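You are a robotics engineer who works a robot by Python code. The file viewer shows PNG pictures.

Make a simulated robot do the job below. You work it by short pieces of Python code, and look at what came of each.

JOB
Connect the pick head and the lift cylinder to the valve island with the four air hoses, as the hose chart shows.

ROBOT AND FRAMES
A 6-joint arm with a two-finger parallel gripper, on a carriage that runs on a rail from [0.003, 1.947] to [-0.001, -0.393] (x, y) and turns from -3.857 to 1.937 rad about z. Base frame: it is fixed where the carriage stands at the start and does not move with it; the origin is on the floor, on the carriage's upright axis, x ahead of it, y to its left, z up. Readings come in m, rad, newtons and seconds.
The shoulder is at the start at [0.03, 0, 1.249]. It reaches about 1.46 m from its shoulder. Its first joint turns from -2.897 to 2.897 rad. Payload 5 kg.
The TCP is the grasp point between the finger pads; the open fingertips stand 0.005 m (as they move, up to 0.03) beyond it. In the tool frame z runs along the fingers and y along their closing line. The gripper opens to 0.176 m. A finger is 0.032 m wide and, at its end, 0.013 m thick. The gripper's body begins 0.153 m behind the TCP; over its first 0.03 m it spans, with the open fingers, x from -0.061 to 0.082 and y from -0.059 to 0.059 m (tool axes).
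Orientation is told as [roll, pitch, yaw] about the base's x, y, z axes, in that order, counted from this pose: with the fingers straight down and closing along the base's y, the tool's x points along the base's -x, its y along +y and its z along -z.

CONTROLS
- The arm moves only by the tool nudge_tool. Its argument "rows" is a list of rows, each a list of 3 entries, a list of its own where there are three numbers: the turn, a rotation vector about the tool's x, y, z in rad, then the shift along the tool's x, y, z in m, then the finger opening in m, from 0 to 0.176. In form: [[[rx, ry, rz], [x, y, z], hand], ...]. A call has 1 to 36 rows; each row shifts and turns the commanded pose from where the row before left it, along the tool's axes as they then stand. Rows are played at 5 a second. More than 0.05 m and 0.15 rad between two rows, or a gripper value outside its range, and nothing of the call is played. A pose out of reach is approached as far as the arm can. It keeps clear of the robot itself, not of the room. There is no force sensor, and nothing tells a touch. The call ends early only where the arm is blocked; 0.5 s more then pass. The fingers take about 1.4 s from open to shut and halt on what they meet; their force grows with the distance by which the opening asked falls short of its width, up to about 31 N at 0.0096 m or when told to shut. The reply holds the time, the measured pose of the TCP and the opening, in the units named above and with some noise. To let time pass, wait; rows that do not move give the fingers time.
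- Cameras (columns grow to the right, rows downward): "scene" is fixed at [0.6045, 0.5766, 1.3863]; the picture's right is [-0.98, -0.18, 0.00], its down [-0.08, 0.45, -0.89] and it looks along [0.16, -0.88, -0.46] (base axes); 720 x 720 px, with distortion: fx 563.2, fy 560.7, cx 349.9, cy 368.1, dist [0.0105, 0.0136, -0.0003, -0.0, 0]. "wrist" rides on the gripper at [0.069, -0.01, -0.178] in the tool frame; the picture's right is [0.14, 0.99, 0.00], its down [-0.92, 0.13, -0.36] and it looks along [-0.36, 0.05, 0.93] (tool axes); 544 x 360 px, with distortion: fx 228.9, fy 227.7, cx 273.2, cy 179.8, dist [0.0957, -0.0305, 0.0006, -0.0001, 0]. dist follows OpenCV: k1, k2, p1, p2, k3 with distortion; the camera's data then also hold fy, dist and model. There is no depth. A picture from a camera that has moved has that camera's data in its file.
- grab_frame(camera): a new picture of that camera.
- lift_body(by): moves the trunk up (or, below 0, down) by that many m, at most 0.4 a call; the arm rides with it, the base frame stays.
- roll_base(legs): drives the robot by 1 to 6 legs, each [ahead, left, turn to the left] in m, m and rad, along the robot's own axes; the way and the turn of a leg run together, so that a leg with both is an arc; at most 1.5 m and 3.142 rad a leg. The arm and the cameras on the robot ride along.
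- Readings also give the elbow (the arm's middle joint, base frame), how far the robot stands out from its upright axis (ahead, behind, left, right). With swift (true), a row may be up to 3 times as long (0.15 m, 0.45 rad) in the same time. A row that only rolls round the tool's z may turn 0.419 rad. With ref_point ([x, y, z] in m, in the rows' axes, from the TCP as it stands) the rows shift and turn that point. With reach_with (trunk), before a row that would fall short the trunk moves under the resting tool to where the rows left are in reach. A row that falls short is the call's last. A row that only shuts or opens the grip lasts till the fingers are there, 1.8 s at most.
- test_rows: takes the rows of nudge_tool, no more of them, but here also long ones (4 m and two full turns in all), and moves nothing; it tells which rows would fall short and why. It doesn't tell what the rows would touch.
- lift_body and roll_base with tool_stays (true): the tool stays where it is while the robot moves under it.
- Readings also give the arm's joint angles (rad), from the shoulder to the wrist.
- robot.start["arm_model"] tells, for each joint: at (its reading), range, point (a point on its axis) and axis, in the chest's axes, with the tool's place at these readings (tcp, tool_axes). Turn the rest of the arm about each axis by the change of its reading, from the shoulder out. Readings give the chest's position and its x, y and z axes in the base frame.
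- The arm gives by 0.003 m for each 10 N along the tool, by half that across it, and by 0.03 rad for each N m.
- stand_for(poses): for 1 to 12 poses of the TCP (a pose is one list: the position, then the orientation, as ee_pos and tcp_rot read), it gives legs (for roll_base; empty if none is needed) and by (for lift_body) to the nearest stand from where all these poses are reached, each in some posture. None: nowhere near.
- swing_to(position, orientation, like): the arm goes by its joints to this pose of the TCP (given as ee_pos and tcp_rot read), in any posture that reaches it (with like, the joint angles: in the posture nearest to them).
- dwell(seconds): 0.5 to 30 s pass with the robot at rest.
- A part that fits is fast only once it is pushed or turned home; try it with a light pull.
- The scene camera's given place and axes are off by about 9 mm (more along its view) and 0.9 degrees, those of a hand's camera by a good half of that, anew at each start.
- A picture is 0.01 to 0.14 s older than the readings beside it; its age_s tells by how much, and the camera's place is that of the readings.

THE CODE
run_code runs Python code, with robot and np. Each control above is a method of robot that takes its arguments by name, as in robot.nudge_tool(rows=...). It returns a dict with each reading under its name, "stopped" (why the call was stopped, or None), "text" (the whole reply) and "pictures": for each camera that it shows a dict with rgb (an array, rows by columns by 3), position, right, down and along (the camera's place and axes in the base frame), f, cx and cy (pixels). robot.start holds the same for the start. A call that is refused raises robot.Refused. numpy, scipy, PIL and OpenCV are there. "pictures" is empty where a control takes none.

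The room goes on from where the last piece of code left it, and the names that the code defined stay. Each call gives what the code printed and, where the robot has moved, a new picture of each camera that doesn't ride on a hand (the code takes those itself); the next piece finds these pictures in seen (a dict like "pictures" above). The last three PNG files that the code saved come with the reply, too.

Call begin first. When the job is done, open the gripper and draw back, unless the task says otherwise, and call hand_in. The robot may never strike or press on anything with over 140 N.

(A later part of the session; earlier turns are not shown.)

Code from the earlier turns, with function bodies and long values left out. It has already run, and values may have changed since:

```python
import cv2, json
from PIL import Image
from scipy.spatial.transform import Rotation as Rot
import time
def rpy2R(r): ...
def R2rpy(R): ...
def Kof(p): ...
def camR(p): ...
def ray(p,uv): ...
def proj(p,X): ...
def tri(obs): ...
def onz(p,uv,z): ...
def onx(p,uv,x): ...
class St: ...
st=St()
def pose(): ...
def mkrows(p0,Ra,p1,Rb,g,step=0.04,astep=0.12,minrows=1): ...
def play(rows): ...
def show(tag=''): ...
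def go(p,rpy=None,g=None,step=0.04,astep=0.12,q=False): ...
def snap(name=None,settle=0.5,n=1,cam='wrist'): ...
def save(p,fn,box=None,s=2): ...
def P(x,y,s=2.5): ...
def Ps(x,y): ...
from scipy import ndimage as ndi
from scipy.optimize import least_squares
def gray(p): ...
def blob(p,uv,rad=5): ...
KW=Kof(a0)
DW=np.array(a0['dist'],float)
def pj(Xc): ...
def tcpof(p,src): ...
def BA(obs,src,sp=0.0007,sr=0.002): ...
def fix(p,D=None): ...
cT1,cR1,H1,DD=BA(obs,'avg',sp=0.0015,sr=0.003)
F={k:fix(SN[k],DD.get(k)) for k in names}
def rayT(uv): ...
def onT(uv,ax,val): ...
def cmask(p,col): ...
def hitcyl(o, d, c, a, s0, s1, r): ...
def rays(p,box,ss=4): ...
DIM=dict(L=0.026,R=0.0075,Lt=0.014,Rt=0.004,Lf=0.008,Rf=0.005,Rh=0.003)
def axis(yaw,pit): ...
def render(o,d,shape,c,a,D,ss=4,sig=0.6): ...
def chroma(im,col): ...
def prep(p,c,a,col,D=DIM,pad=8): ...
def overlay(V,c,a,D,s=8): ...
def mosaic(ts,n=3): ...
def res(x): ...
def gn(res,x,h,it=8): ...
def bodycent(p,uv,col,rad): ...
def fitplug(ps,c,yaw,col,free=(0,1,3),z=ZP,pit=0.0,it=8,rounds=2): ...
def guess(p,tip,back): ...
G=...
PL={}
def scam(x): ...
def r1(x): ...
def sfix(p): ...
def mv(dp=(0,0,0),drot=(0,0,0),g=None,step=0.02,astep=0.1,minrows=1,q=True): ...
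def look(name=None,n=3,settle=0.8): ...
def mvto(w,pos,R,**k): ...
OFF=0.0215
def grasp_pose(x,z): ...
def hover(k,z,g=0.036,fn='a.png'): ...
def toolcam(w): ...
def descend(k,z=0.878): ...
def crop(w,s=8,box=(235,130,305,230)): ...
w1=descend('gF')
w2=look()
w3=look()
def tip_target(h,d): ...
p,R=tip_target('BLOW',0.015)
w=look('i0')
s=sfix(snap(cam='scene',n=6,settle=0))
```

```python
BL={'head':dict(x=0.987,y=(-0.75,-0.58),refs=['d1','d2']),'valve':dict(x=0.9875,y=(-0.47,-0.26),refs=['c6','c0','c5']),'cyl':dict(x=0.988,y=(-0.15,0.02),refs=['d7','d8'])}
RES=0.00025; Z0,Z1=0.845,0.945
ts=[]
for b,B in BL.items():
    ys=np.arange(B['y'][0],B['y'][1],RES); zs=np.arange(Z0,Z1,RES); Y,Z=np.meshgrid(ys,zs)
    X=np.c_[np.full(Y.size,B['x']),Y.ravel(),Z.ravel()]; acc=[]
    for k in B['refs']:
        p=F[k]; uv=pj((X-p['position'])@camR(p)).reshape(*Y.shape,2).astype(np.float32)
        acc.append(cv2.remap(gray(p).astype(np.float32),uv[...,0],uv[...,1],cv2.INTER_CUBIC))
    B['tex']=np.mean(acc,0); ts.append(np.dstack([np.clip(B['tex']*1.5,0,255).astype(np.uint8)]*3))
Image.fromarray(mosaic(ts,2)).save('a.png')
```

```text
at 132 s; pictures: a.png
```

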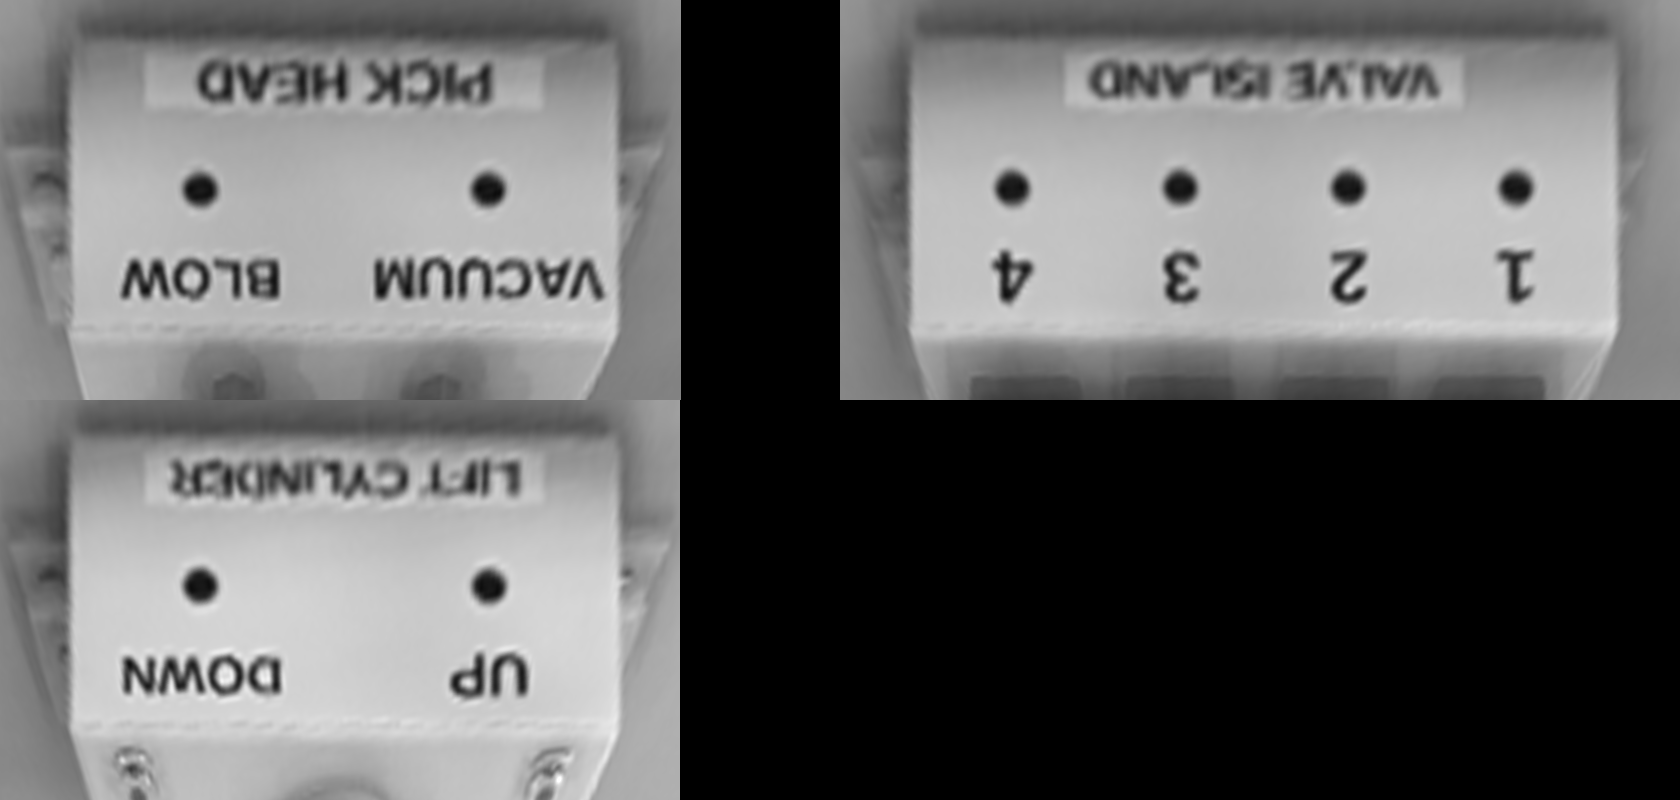

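```python
BL['head']['ext']=(-0.730,-0.598); BL['valve']['ext']=(-0.450,-0.278); BL['cyl']['ext']=(-0.130,0.002)
yy,xx=np.mgrid[0:360,0:544]
NN=cv2.undistortPoints(np.stack([xx.ravel(),yy.ravel()],1).astype(float)[:,None],KW,DW)[:,0]; DC=np.c_[NN,np.ones(len(NN))]
FM=np.zeros((360,544),np.uint8)
for poly in ([(110,900),(500,540),(492,480),(520,458),(553,452),(553,400),(620,390),(628,368),(668,372),(660,420),(650,500),(632,616),(604,616),(590,640),(572,655),(436,900)],
             [(700,378),(745,382),(750,414),(812,425),(808,490),(870,510),(875,545),(866,595),(1120,900),(852,900),(758,675),(738,650),(730,630),(703,630),(692,500)],
             [(655,380),(705,380),(700,500),(684,503),(680,528),(650,526),(648,495)]):
    cv2.fillPoly(FM,[np.round(np.array([P(*q) for q in poly])).astype(np.int32)],1)
FM=ndi.binary_dilation(FM,iterations=1)
USED=[]
def align(w,dbg=None,sp=0.001,sr=0.002):
    I=gray(w); im=w['rgb'].astype(float)
    mx=im.max(2); sat=(mx-im.min(2))/(mx+8)
    colr=((im[...,1]>im[...,2]+4)|(im[...,0]>im[...,2]+8)|((im[...,2]>1.9*im[...,0]+25)))
    free=~FM&~ndi.binary_dilation(colr,iterations=2); free[:2]=free[-2:]=False; free[:,:3]=free[:,-3:]=False
    def cam(x):
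        R=Rot.from_rotvec(x[3:]).as_matrix(); tR=R@w['tR']; tp=w['tp']+x[:3]; return tp+tR@cT1,tR@cR1
    def hit(x,idx,B):
        o,R=cam(x); d=DC[idx]@R.T; t=(B['x']-o[0])/d[:,0]; return o+d*t[:,None],t
    x=np.zeros(6)
    for sig in (1.5,0.6,0.0):
        groups=[]
        for b,B in BL.items():
            X,t=hit(x,slice(None),B)
            m=(t>0)&(t<0.33)&(X[:,1]>B['ext'][0])&(X[:,1]<B['ext'][1])&(X[:,2]>0.874)&(X[:,2]<0.9235)
            for h in USED:
                m&=~((abs(X[:,1]-H1[h][1])<0.02)&(X[:,2]<0.905))
            m=m.reshape(360,544)&free; lab,n=ndi.label(m)
            for i in range(1,n+1):
                idx=np.flatnonzero(lab==i)
                if len(idx)>40: groups.append((B,idx))
        def blur(v,idx):
            if sig==0: return v
            A=np.zeros(360*544,np.float32);M=A.copy();A[idx]=v;M[idx]=1
            f=lambda a:cv2.GaussianBlur(a.reshape(360,544),(0,0),sig).ravel()[idx]
            return f(A)/f(M)
        obsI=[blur(I.ravel()[idx],idx) for B,idx in groups]
        def res(x,ret=False):
            out=[];pr=[]
            for (B,idx),v in zip(groups,obsI):
                X,_=hit(x,idx,B); T=blur(ndi.map_coordinates(B['tex'],[(X[:,2]-Z0)/RES,(X[:,1]-B['y'][0])/RES],order=1,mode='nearest'),idx)
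                u=idx%544; vv=idx//544; A=np.c_[T,np.ones(len(T)),u-u.mean(),vv-vv.mean()]
                c=np.linalg.lstsq(A,v,rcond=None)[0]; out.append((A@c-v)/15); pr.append(A@c)
            if ret: return pr
            return np.r_[np.concatenate(out),x[:3]/sp,x[3:]/sr]
        s=least_squares(res,x,x_scale=1e-3,diff_step=None,jac=lambda x:np.stack([(res(x+e*1e-4)-res(x-e*1e-4))/2e-4 for e in np.eye(6)],1),max_nfev=15); x=s.x
    q=dict(w); q['tp']=w['tp']+x[:3]; q['tR']=Rot.from_rotvec(x[3:]).as_matrix()@w['tR']; q['position'],R=cam(x); q['right'],q['down'],q['along']=R.T
    q['dx']=x; q['sd']=np.sqrt(np.diag(np.linalg.inv(s.jac.T@s.jac))); q['rms']=np.sqrt(np.mean(s.fun[:-6]**2))*15; q['ng']=[len(g[1]) for g in groups]
    if dbg:
        o=w['rgb'].copy().reshape(-1,3)
        for (B,idx),pv in zip(groups,res(x,True)): o[idx,0]=np.clip(pv,0,255); o[idx,1]=I.ravel()[idx]; o[idx,2]=0
        save(o.reshape(360,544,3),dbg,box=(100,150,444,300),s=4)
    return q
def tiperr(q,h):
    a=q['tR']@st.ax; return q['tp']+q['tR']@st.inh+a*DIM['Lt']-H1[h],a
st.ax=np.array([-1.,0,0]); st.inh=np.array([-0.022,0.0001,0.0187])
t0=time.time(); q=align(w,'a.png'); print(time.time()-t0,q['dx'],q['sd'],q['rms'],q['ng'])
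print(tiperr(w,'BLOW'),tiperr(q,'BLOW'))
def inhand_img(w,s=10):
    V=dict(p=toolcam(w),box=[250,150,290,232]); return overlay(V,st.inh,st.ax,DIM,s)
def scene_img(s,q,h,sc=14,W=25):
    uv=proj(s,H1[h])[0]; box=[int(uv[0])-W+10,int(uv[1])-W,int(uv[0])+W+10,int(uv[1])+W]
    im=overlay(dict(p=s,box=box),q['tp']+q['tR']@st.inh,q['tR']@st.ax,DIM,sc)
    u=(uv-box[:2]+.5)*sc; cv2.circle(im,(int(u[0]),int(u[1])),2,(255,255,0),-1); return im
Image.fromarray(mosaic([inhand_img(w3),inhand_img(w)],2)).save('b.png'); Image.fromarray(scene_img(s,q,'BLOW')).save('c.png')
```

```text
2.2047882080078125 [-0.0002 -0.0002  0.0004 -0.0011  0.0004  0.0004] [0.0001 0.0001 0.0002 0.0013 0.0017 0.0009] 5.581815155608048 [627, 592, 329]
(array([-0.0165,  0.0009, -0.001 ]), array([1.    , 0.0046, 0.0018])) (array([-0.0167,  0.0006, -0.0006]), array([1.    , 0.005 , 0.0013]))
at 132 s; pictures: a.png, b.png, c.png
```

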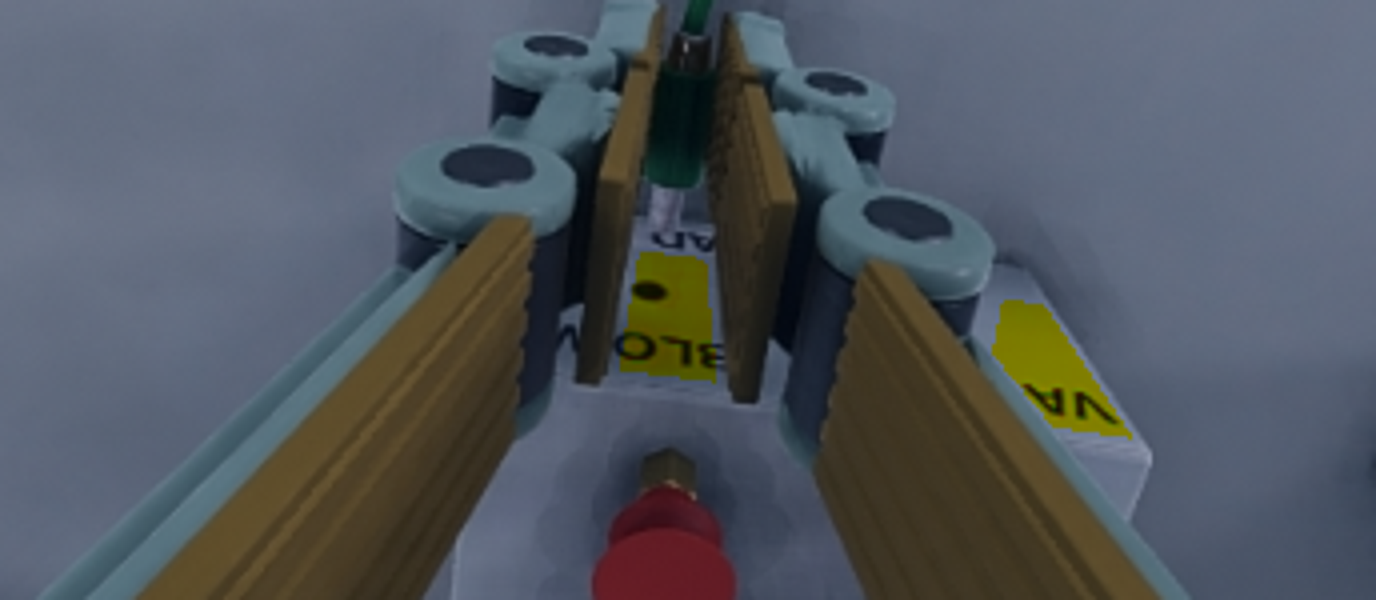

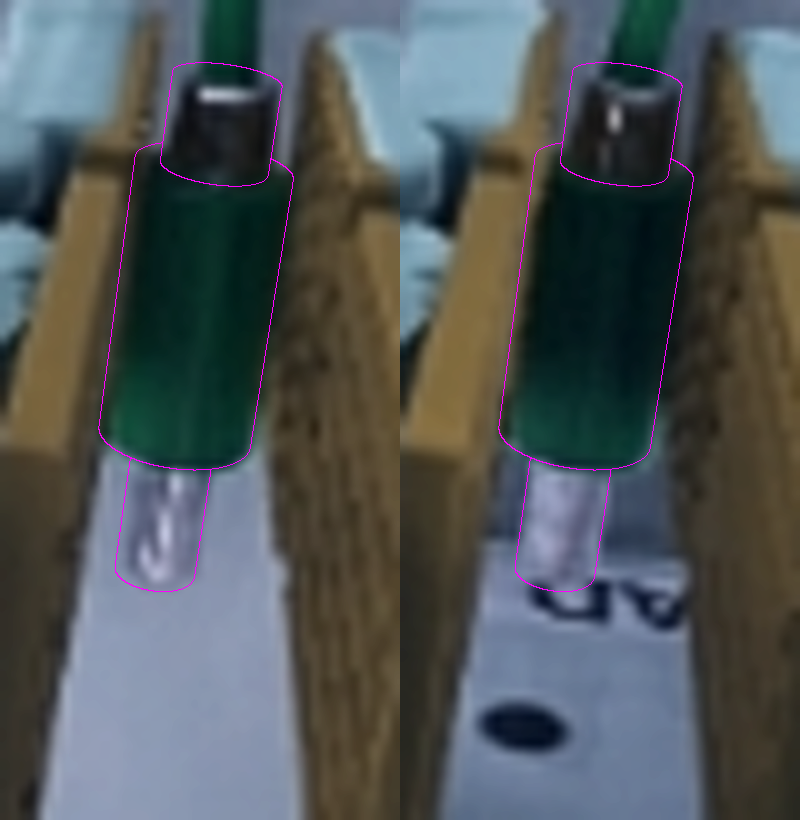

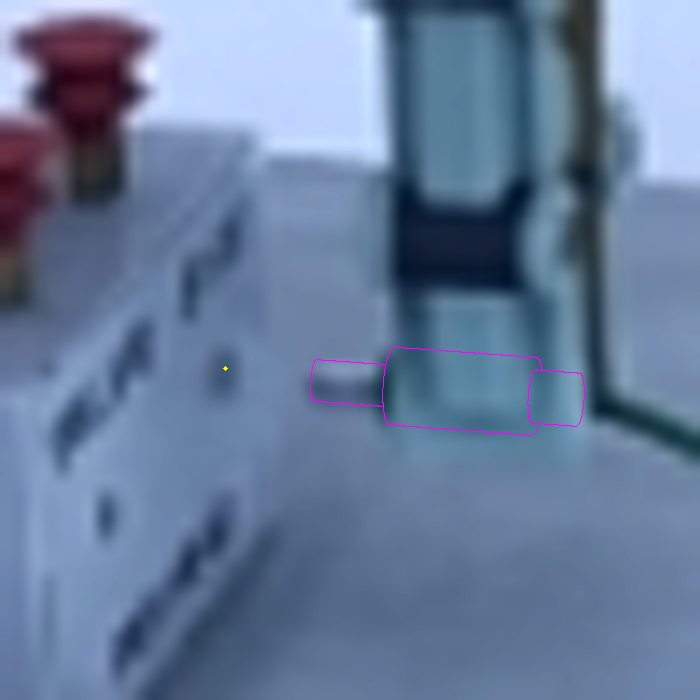

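```python
st.inh=np.array([-0.022,0.0003,0.0187])
def meas(h,n=3,tag=''):
    w=look(n=n); q=align(w); st.q=q; e,a=tiperr(q,h)
    print(tag,'tip err mm',np.round(e*1000,2),'axis',a[1:],'| dx mm',np.round(q['dx'][:3]*1000,1),'sd',np.round(q['sd'][:3]*1000,2),'rms %.1f'%q['rms'],q['ng'],'gap',st.r['finger_gap'],'read',st.r['ee_pos'])
    return e,a
def servo(h,d,tol=0.0003,its=4):
    for i in range(its):
        e,a=meas(h); de=np.array([-d,0,0])-e
        if abs(de[1:]).max()<tol and abs(de[0])<0.001: return True
        mv(de,step=0.004)
    meas(h); return False
servo('BLOW',0.003)
s=sfix(snap(cam='scene',n=6,settle=0))
Image.fromarray(mosaic([inhand_img(st.q),crop(st.q),scene_img(s,st.q,'BLOW')],3)).save('b.png')
```

```text
tip err mm [-16.68   0.83  -0.59] axis [0.0051 0.0015] | dx mm [-0.1 -0.3  0.4] sd [0.12 0.06 0.19] rms 5.6 [627, 592, 331] gap 0.0139 read [0.9352, -0.6994, 0.9092]
 tip err mm [-2.63 -0.54  0.16] axis [0.0051 0.0014] | dx mm [ 0.3 -0.7  0.2] sd [0.16 0.11 0.25] rms 5.5 [315, 765, 172] gap 0.0139 read [0.9475, -0.7009, 0.9118]
 tip err mm [-2.8   0.42  0.13] axis [0.0057 0.0022] | dx mm [-0.2 -0.3  0.4] sd [0.16 0.11 0.26] rms 5.3 [319, 732, 190] gap 0.0139 read [0.9491, -0.7003, 0.9105]
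 tip err mm [-2.77  0.44  0.1 ] axis [0.0057 0.0021] | dx mm [-0.2 -0.2  0.4] sd [0.17 0.11 0.26] rms 5.2 [319, 733, 189] gap 0.0139 read [0.9491, -0.7003, 0.9105]
 tip err mm [-3.79 -0.77  0.21] axis [0.0041 0.0019] | dx mm [-1.1  0.2  0.6] sd [0.16 0.11 0.25] rms 5.6 [340, 768, 181] gap 0.0139 read [0.9476, -0.701, 0.911]
at 138 s; pictures: scene
```

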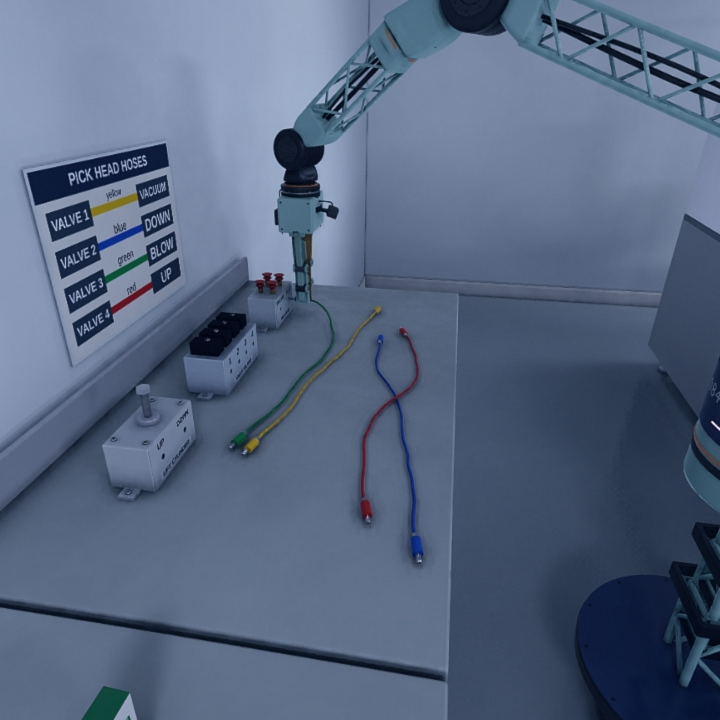

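```python
cnt=[0]
def out(im):
    cnt[0]+=1; Image.fromarray(im).save('o%03d.png'%cnt[0])
ims=[crop(st.q,6)]
mv([0.002,0.0005,0]); meas('BLOW'); ims.append(crop(st.q,6))
mv([0.003,0,0]); meas('BLOW'); ims.append(crop(st.q,6))
mv([0.002,0,0]); meas('BLOW'); ims.append(crop(st.q,6))
out(mosaic(ims,4)); out(inhand_img(st.q))
```

```text
tip err mm [-1.39 -0.18 -0.17] axis [0.0049 0.0017] | dx mm [ 0.  -0.7  0.7] sd [0.17 0.12 0.26] rms 6.1 [291, 764, 163] gap 0.0139 read [0.9491, -0.6995, 0.911]
 tip err mm [ 1.47  0.21 -0.15] axis [0.0047 0.0013] | dx mm [-0.7 -0.6  1.3] sd [0.17 0.12 0.27] rms 4.9 [229, 758, 144] gap 0.0139 read [0.9541, -0.6989, 0.9092]
 tip err mm [ 3.28 -0.08  0.11] axis [0.0037 0.0036] | dx mm [ 0.3 -0.4  0.7] sd [0.17 0.14 0.28] rms 5.7 [188, 766, 126] gap 0.0139 read [0.9533, -0.7002, 0.9104]
at 142 s; pictures: scene, o001.png, o002.png
```

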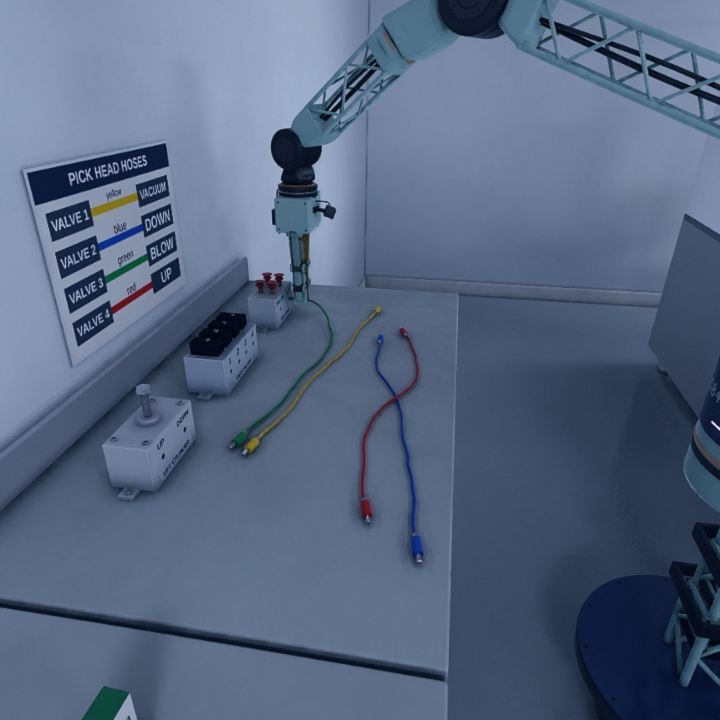

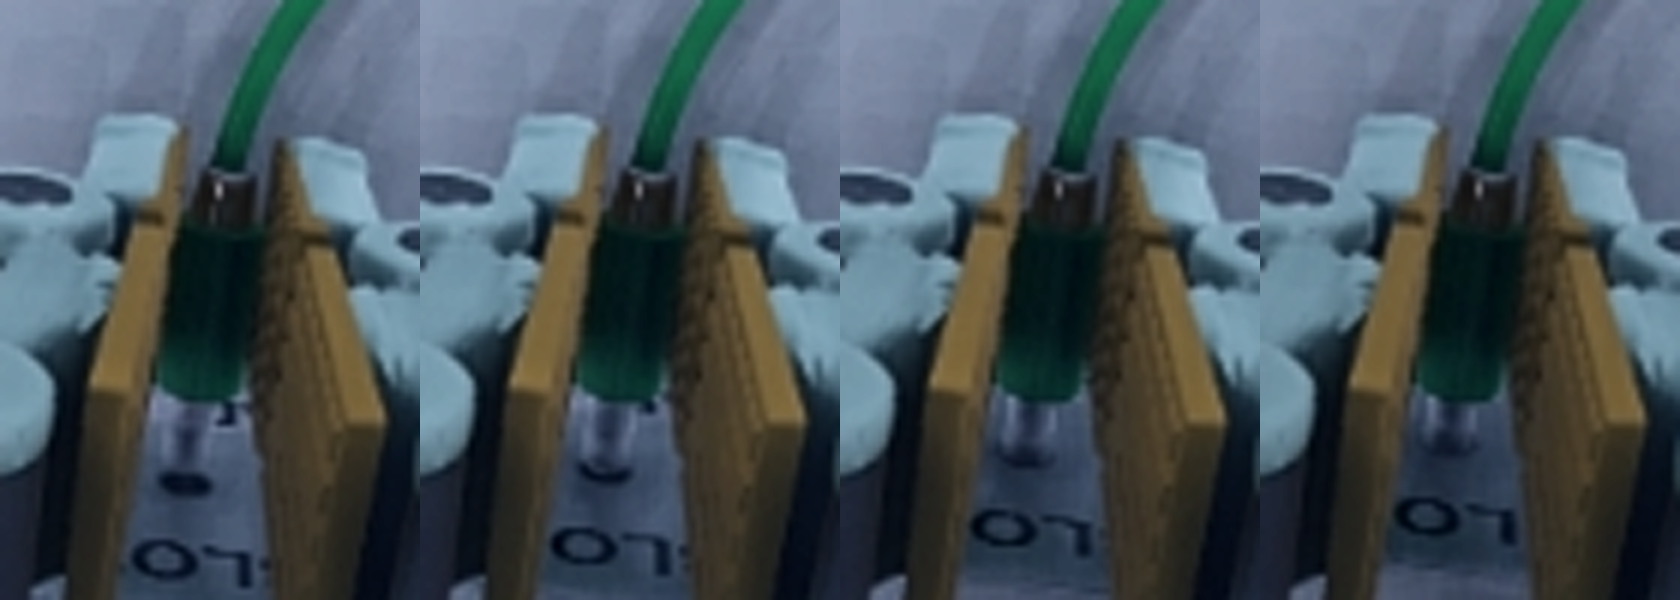

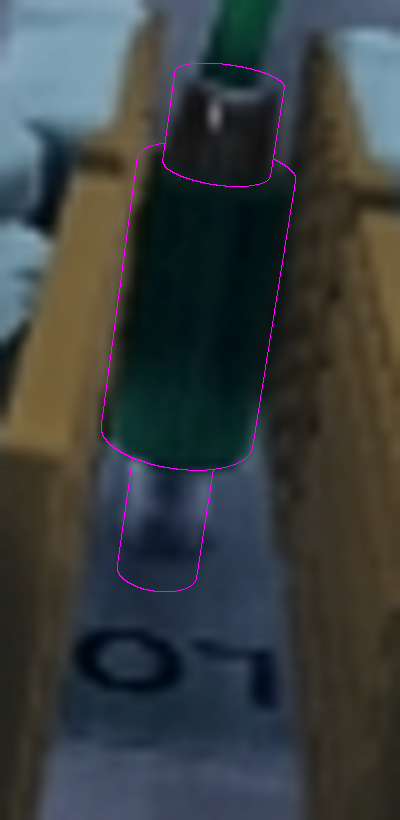

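```python
ims=[]; cmd=0.0033
for i in range(6):
    mv([0.002,0,0]); cmd+=0.002; e,a=meas('BLOW',tag='cmd %.1f'%(cmd*1000)); ims.append(crop(st.q,5))
    if cmd-e[0]>0.003: break
out(mosaic(ims,3))
```

```text
cmd 5.3 tip err mm [ 4.53 -0.05  0.03] axis [0.0045 0.0005] | dx mm [-0.6  0.1  0.1] sd [0.18 0.14 0.3 ] rms 5.5 [163, 766, 120] gap 0.0139 read [0.9567, -0.7, 0.9117]
cmd 7.3 tip err mm [ 6.74 -0.01 -0.07] axis [0.004  0.0034] | dx mm [ 0.2 -0.4  0.1] sd [0.19 0.16 0.32] rms 6.4 [775, 121, 106] gap 0.0139 read [0.9579, -0.6998, 0.9105]
cmd 9.3 tip err mm [ 7.81 -0.19  0.24] axis [0.0039 0.0002] | dx mm [ 0.2 -0.5  0.9] sd [0.2  0.18 0.36] rms 5.0 [780, 93, 97] gap 0.0139 read [0.9583, -0.7002, 0.9101]
cmd 11.3 tip err mm [ 9.01  0.11 -0.37] axis [ 0.0034 -0.0044] | dx mm [-0.3 -0.  -0.2] sd [0.22 0.2  0.38] rms 4.8 [786, 73, 88] gap 0.0139 read [0.9605, -0.7001, 0.9108]
cmd 13.3 tip err mm [ 9.77 -0.18  0.18] axis [ 0.0039 -0.0049] | dx mm [ 0.3 -0.5  0.6] sd [0.23 0.21 0.4 ] rms 5.7 [789, 52, 90] gap 0.0139 read [0.9605, -0.7001, 0.9107]
at 148 s; pictures: scene, o003.png
```

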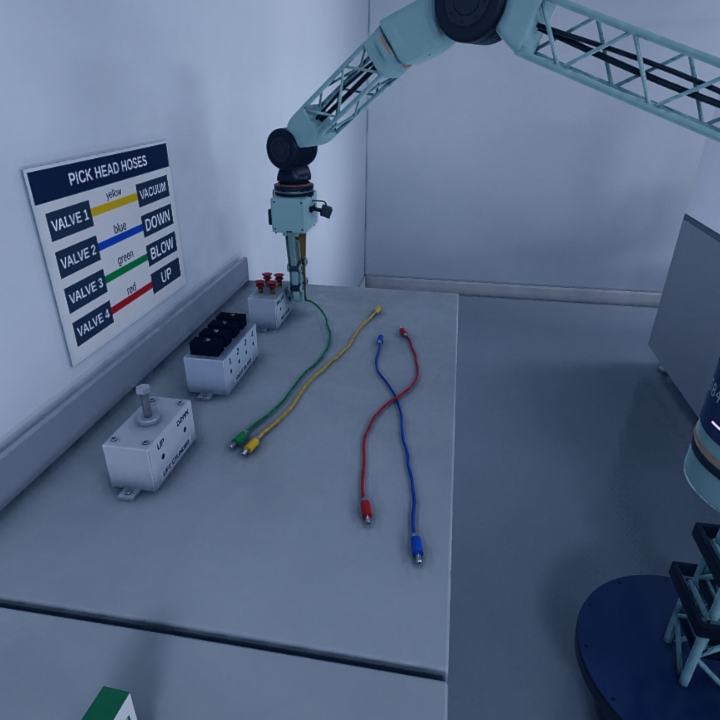

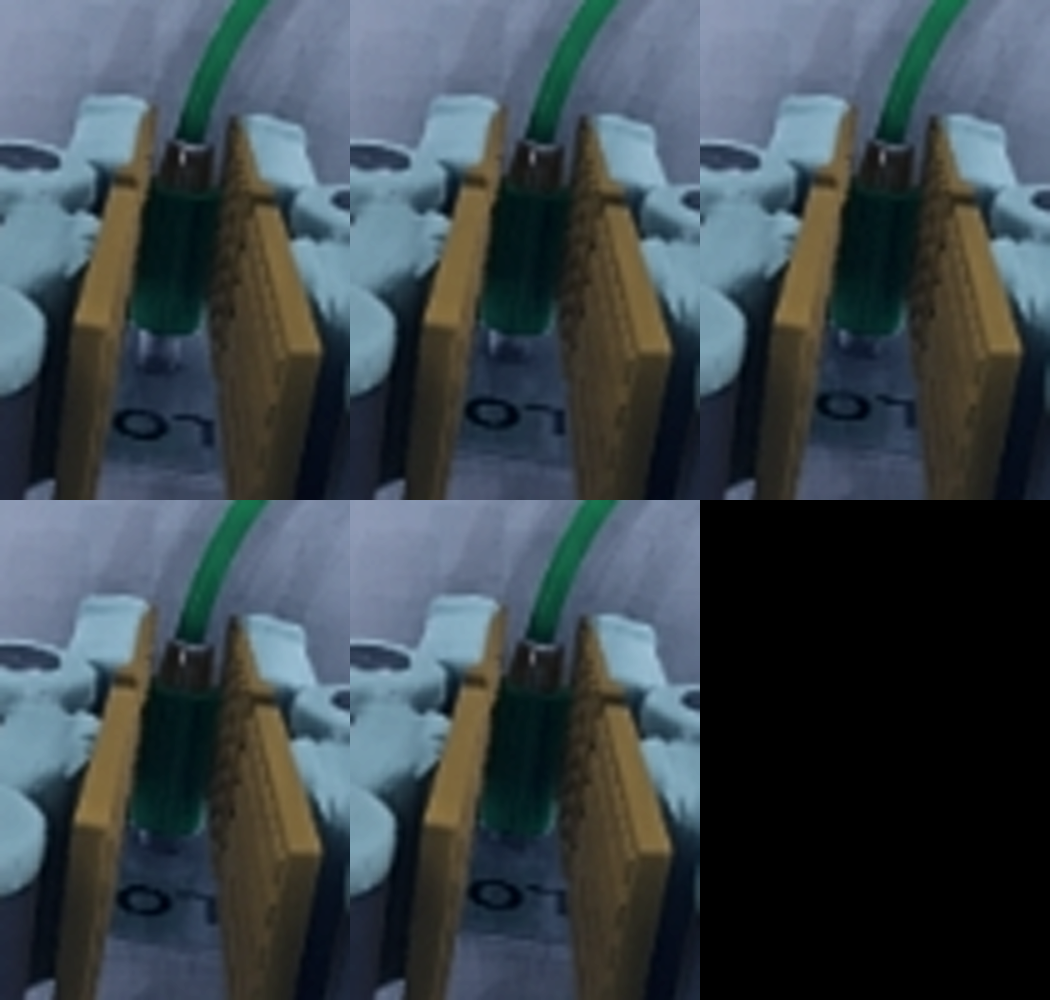

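```python
ims=[]
for i in range(5):
    mv([0.0015,0,0]); cmd+=0.0015; e,a=meas('BLOW',tag='cmd %.1f'%(cmd*1000)); ims.append(crop(st.q,5))
    if cmd-e[0]>0.0065 or e[0]>0.0142: break
out(mosaic(ims,3))
s=sfix(snap(cam='scene',n=6,settle=0))
out(mosaic([inhand_img(st.q),scene_img(s,st.q,'BLOW')],2))
```

```text
cmd 14.8 tip err mm [12.2  -0.11  0.  ] axis [ 0.0036 -0.0024] | dx mm [-0.4 -0.6  0.1] sd [0.23 0.21 0.4 ] rms 4.3 [853, 77] gap 0.0139 read [0.9645, -0.6991, 0.9113]
cmd 16.3 tip err mm [13.5  -0.18  0.22] axis [ 0.0052 -0.0024] | dx mm [-0.3  0.2  0.6] sd [0.21 0.21 0.39] rms 5.8 [889, 72] gap 0.0139 read [0.9655, -0.6999, 0.9108]
cmd 17.8 tip err mm [13.86 -0.17  0.11] axis [ 0.0046 -0.0026] | dx mm [-0.2 -0.4  0.7] sd [0.21 0.2  0.38] rms 5.9 [893, 69] gap 0.0139 read [0.9658, -0.6999, 0.9109]
cmd 19.3 tip err mm [14.28  0.06 -0.32] axis [ 0.006  -0.0064] | dx mm [-0.3 -0.7 -0.1] sd [0.21 0.21 0.39] rms 5.9 [896, 64] gap 0.0139 read [0.966, -0.6999, 0.9109]
at 154 s; pictures: scene, o004.png, o005.png
```

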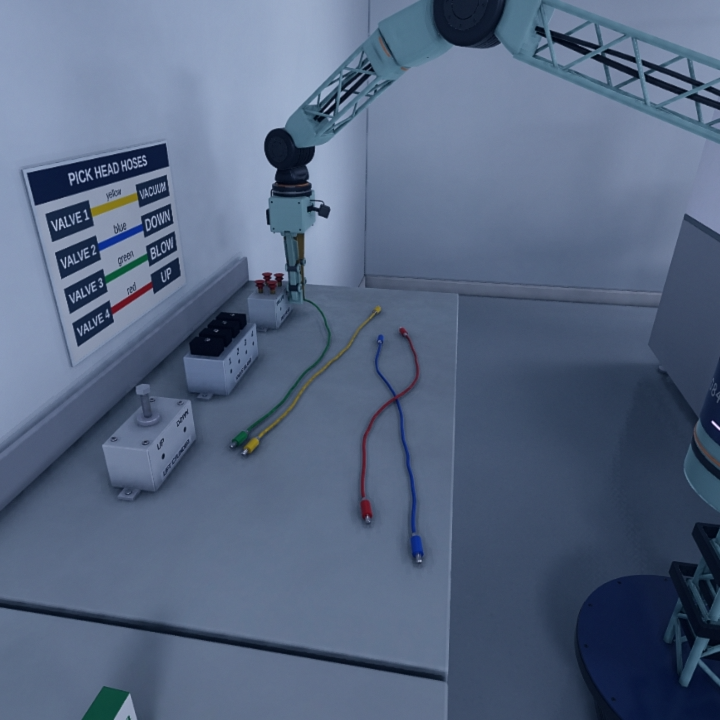

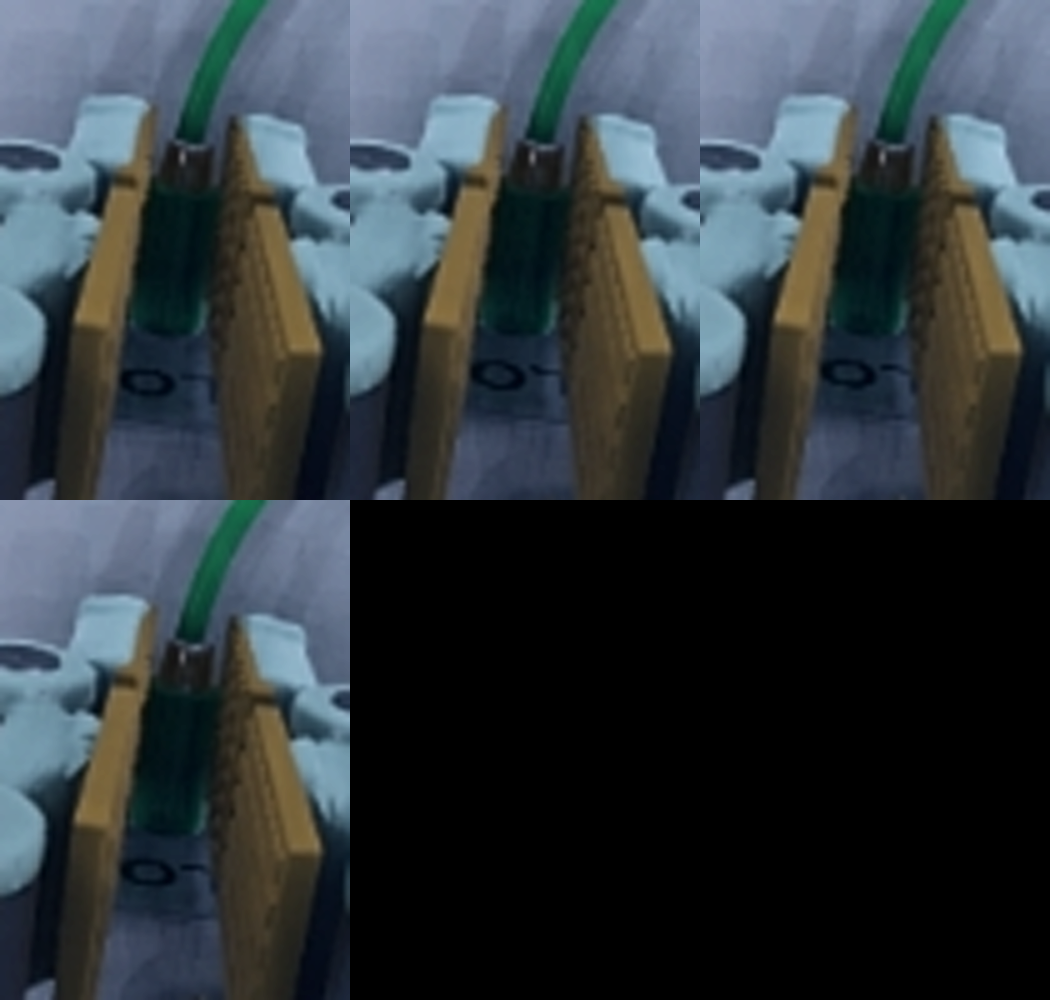

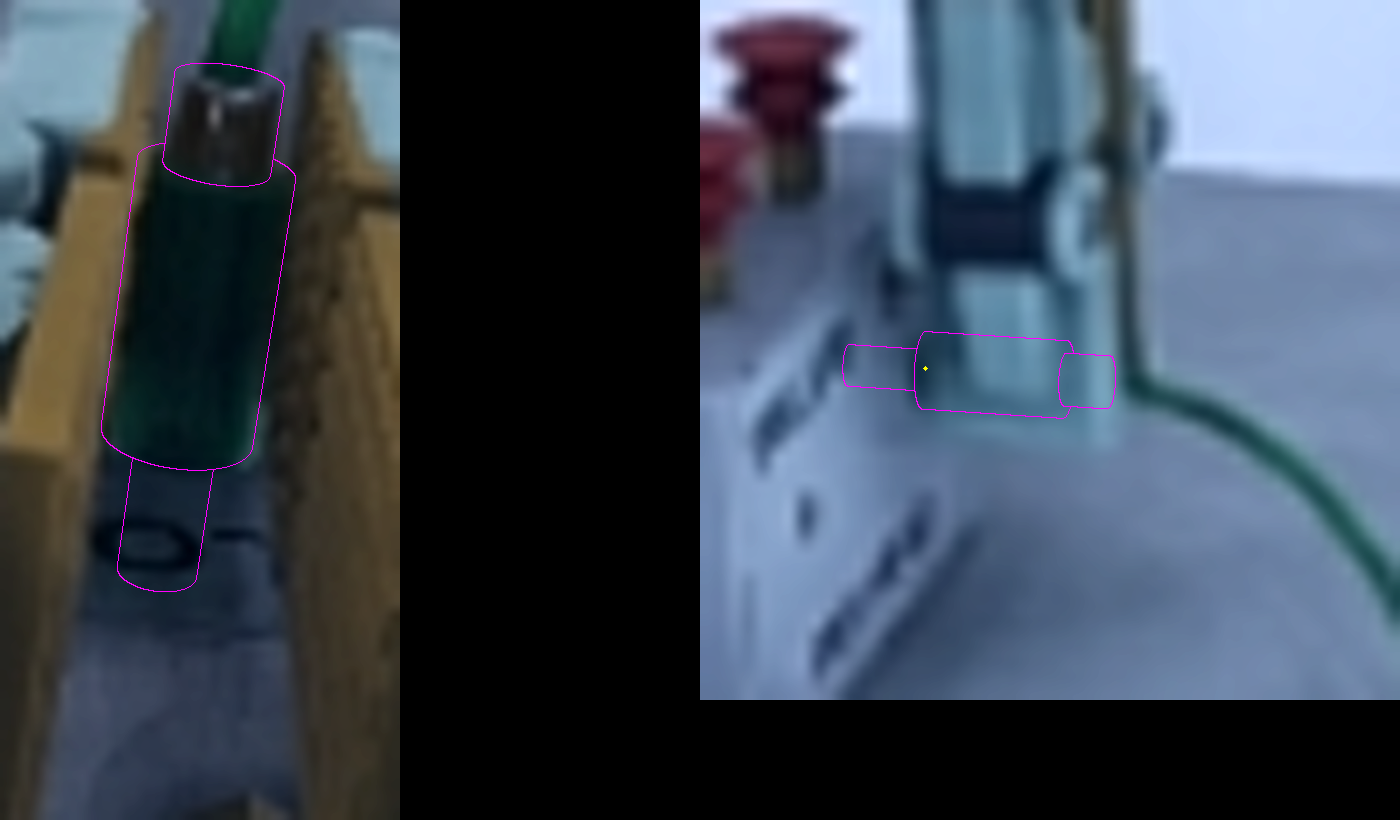

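```python
for c in (0.014,0.0125,0.0115,0.014):
    mv([c-cmd,0,0]); cmd=c; e,a=meas('BLOW',tag='cmd %.1f'%(cmd*1000))
```

```text
cmd 14.0 tip err mm [14.26  0.22 -0.46] axis [0.0052 0.0027] | dx mm [ 0.4 -0.1  0.2] sd [0.21 0.2  0.38] rms 5.6 [912, 63] gap 0.0139 read [0.9657, -0.6999, 0.9106]
cmd 12.5 tip err mm [14.06  0.03 -0.18] axis [0.0059 0.0059] | dx mm [-0.1 -0.5 -0. ] sd [0.22 0.21 0.39] rms 5.9 [914, 67] gap 0.0139 read [0.9656, -0.6999, 0.9105]
cmd 11.5 tip err mm [14.09  0.11 -0.37] axis [0.0049 0.0094] | dx mm [-0.2 -0.7 -0.1] sd [0.22 0.21 0.39] rms 6.1 [926, 63] gap 0.0139 read [0.9655, -0.6998, 0.9104]
cmd 14.0 tip err mm [13.8  -0.08  0.05] axis [0.0038 0.0015] | dx mm [ 0.  -0.6  0.5] sd [0.21 0.2  0.38] rms 5.6 [906, 65] gap 0.0139 read [0.9657, -0.6999, 0.9107]
at 159 s; pictures: scene
```

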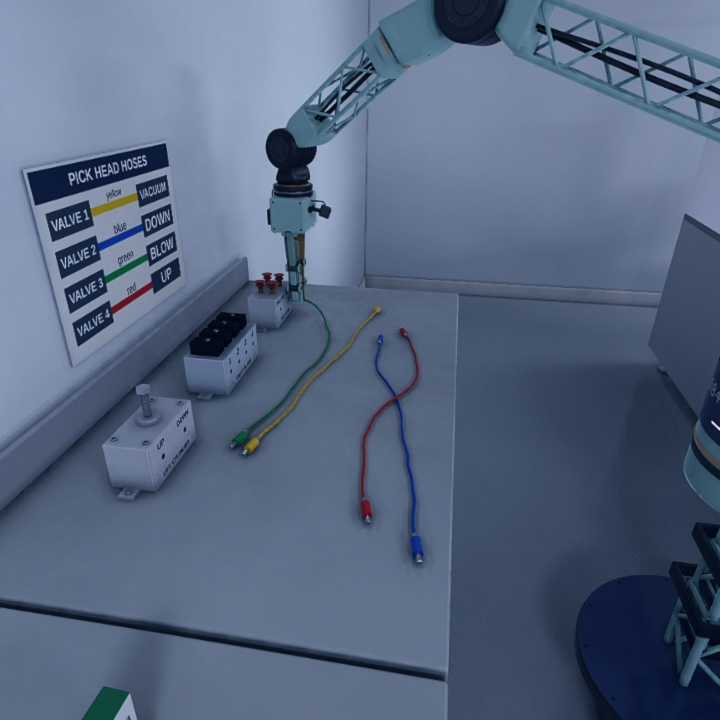

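```python
def release(h):
    mv(g=0.024); mv(minrows=2); mv([-0.003,0,0.02],step=0.007); mv([-0.01,0,0.05],step=0.015); USED.append(h)
release('BLOW')
go([0.9,-0.68,0.97],[0,0,0],g=0.06,q=True); w=look(); out(cv2.resize(w['rgb'],None,fx=2.5,fy=2.5,interpolation=cv2.INTER_CUBIC))
go([0.86,-0.2,0.99],[0,0,0.7],q=True); go([0.89,-0.15,0.95],[0,0,1.3],q=True); w=look(); out(cv2.resize(w['rgb'],None,fx=2.5,fy=2.5,interpolation=cv2.INTER_CUBIC))
```

```text
at 170 s; pictures: scene, o006.png, o007.png
```

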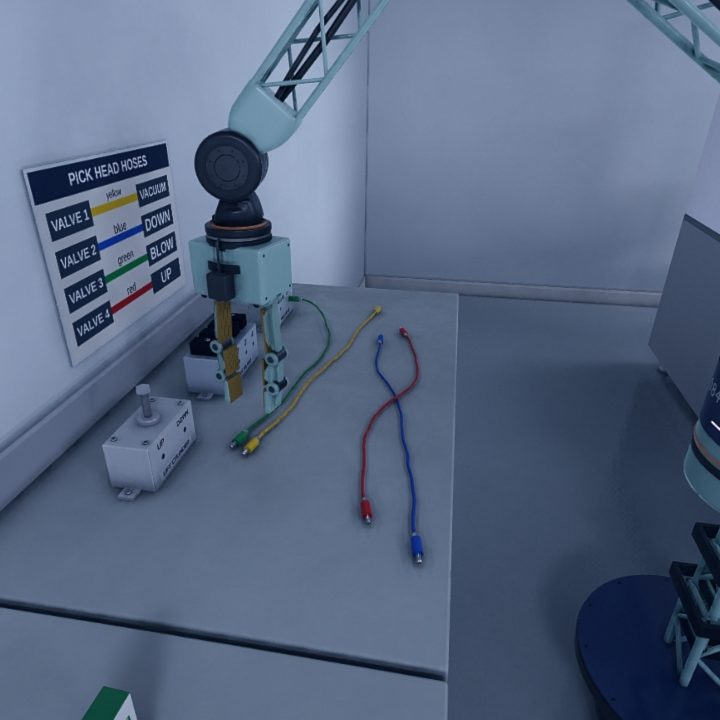

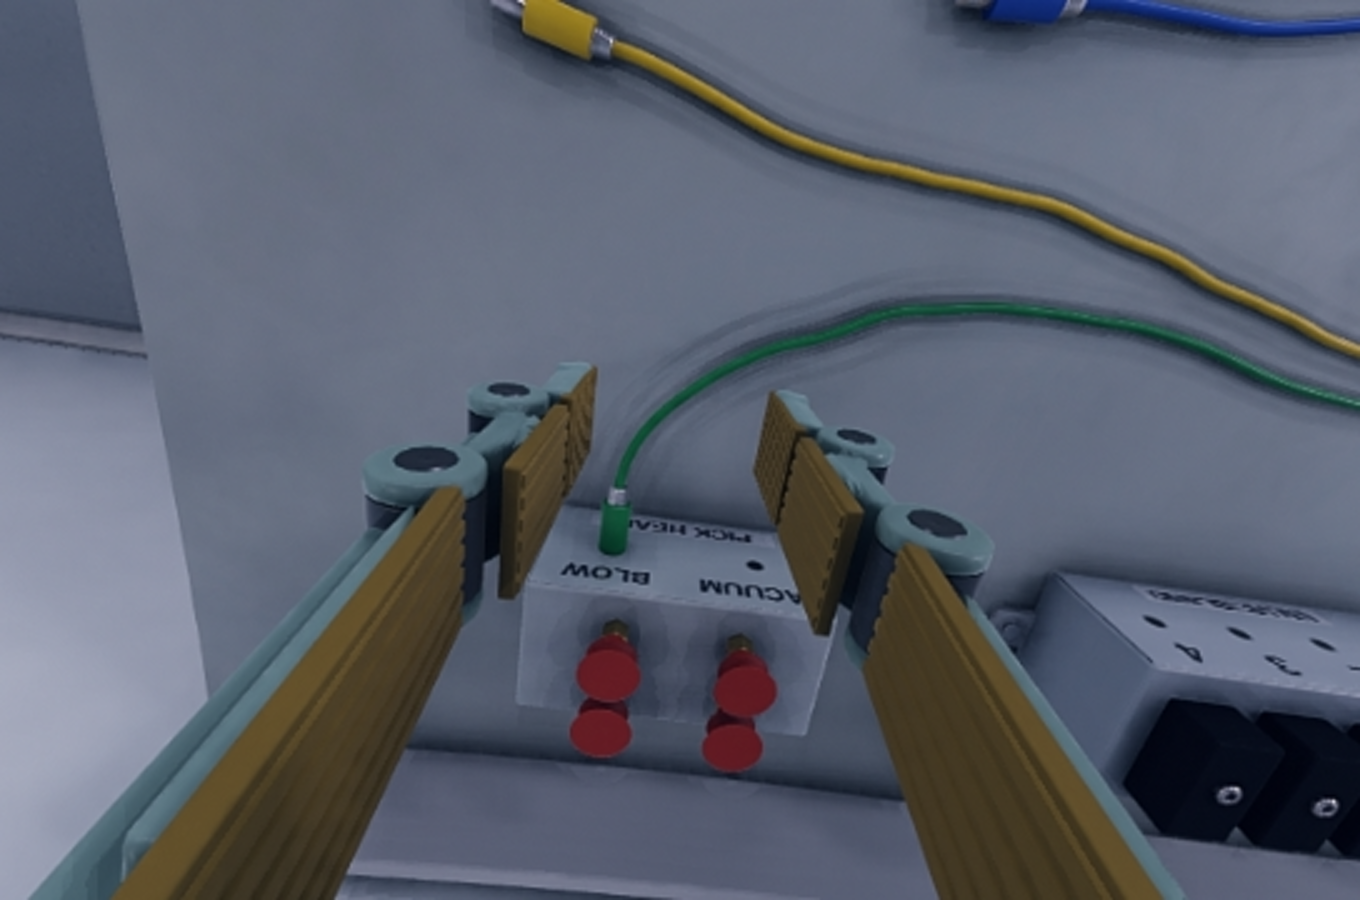

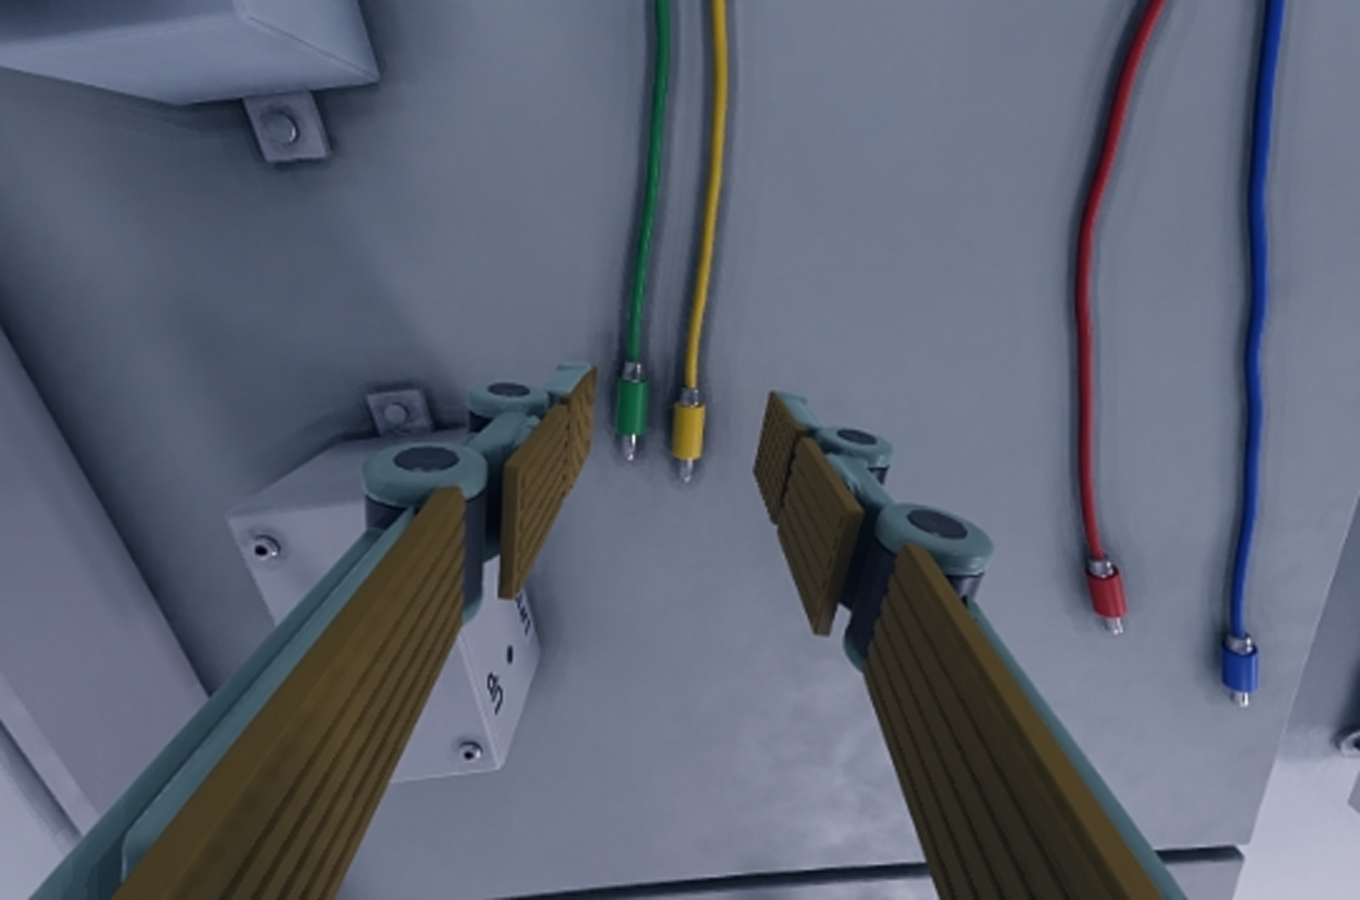

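```python
def hover(k,z,g=0.036,show_=True):
    x=PL[k]; col=G[k][0]; p,R=grasp_pose(x,z)
    go(p,R,g=g,step=0.03,q=True); w=look()
    x,e,Vs=fitplug([w],x[:3],x[3],col); PL[k]=x
    print(k,x,'rms %.3f'%e,'in tool',w['tR'].T@(x[:3]-w['tp']),'dyaw %.3f'%(x[3]-R2rpy(w['tR'])[2]),'tp',w['tp'],R2rpy(w['tR']))
    big=cv2.resize(w['rgb'],None,fx=2,fy=2,interpolation=cv2.INTER_CUBIC)
    if show_: out(mosaic([big,overlay(Vs[0],x[:3],axis(*x[3:]),DIM,8)],2)[:,:1088+500])
    return w
go([0.85,-0.25,1.0],[0,0,0.6],q=True); go([0.78,-0.7,0.99],[0,0,-1.0],q=True)
w=hover('yF',0.93,show_=False); w=hover('yF',0.895)
```

```text
yF [ 0.7686 -0.7579  0.859  -1.758   0.    ] rms 0.045 in tool [-0.0197  0.0002  0.073 ] dyaw -0.010 tp [ 0.7719 -0.7379  0.9318] [ 0.0003 -0.0081 -1.7479]
yF [ 0.7687 -0.758   0.859  -1.752   0.    ] rms 0.063 in tool [-0.0217 -0.0001  0.0369] dyaw 0.006 tp [ 0.7728 -0.7364  0.8957] [ 0.0026 -0.0079 -1.7576]
at 179 s; pictures: scene, o008.png
```

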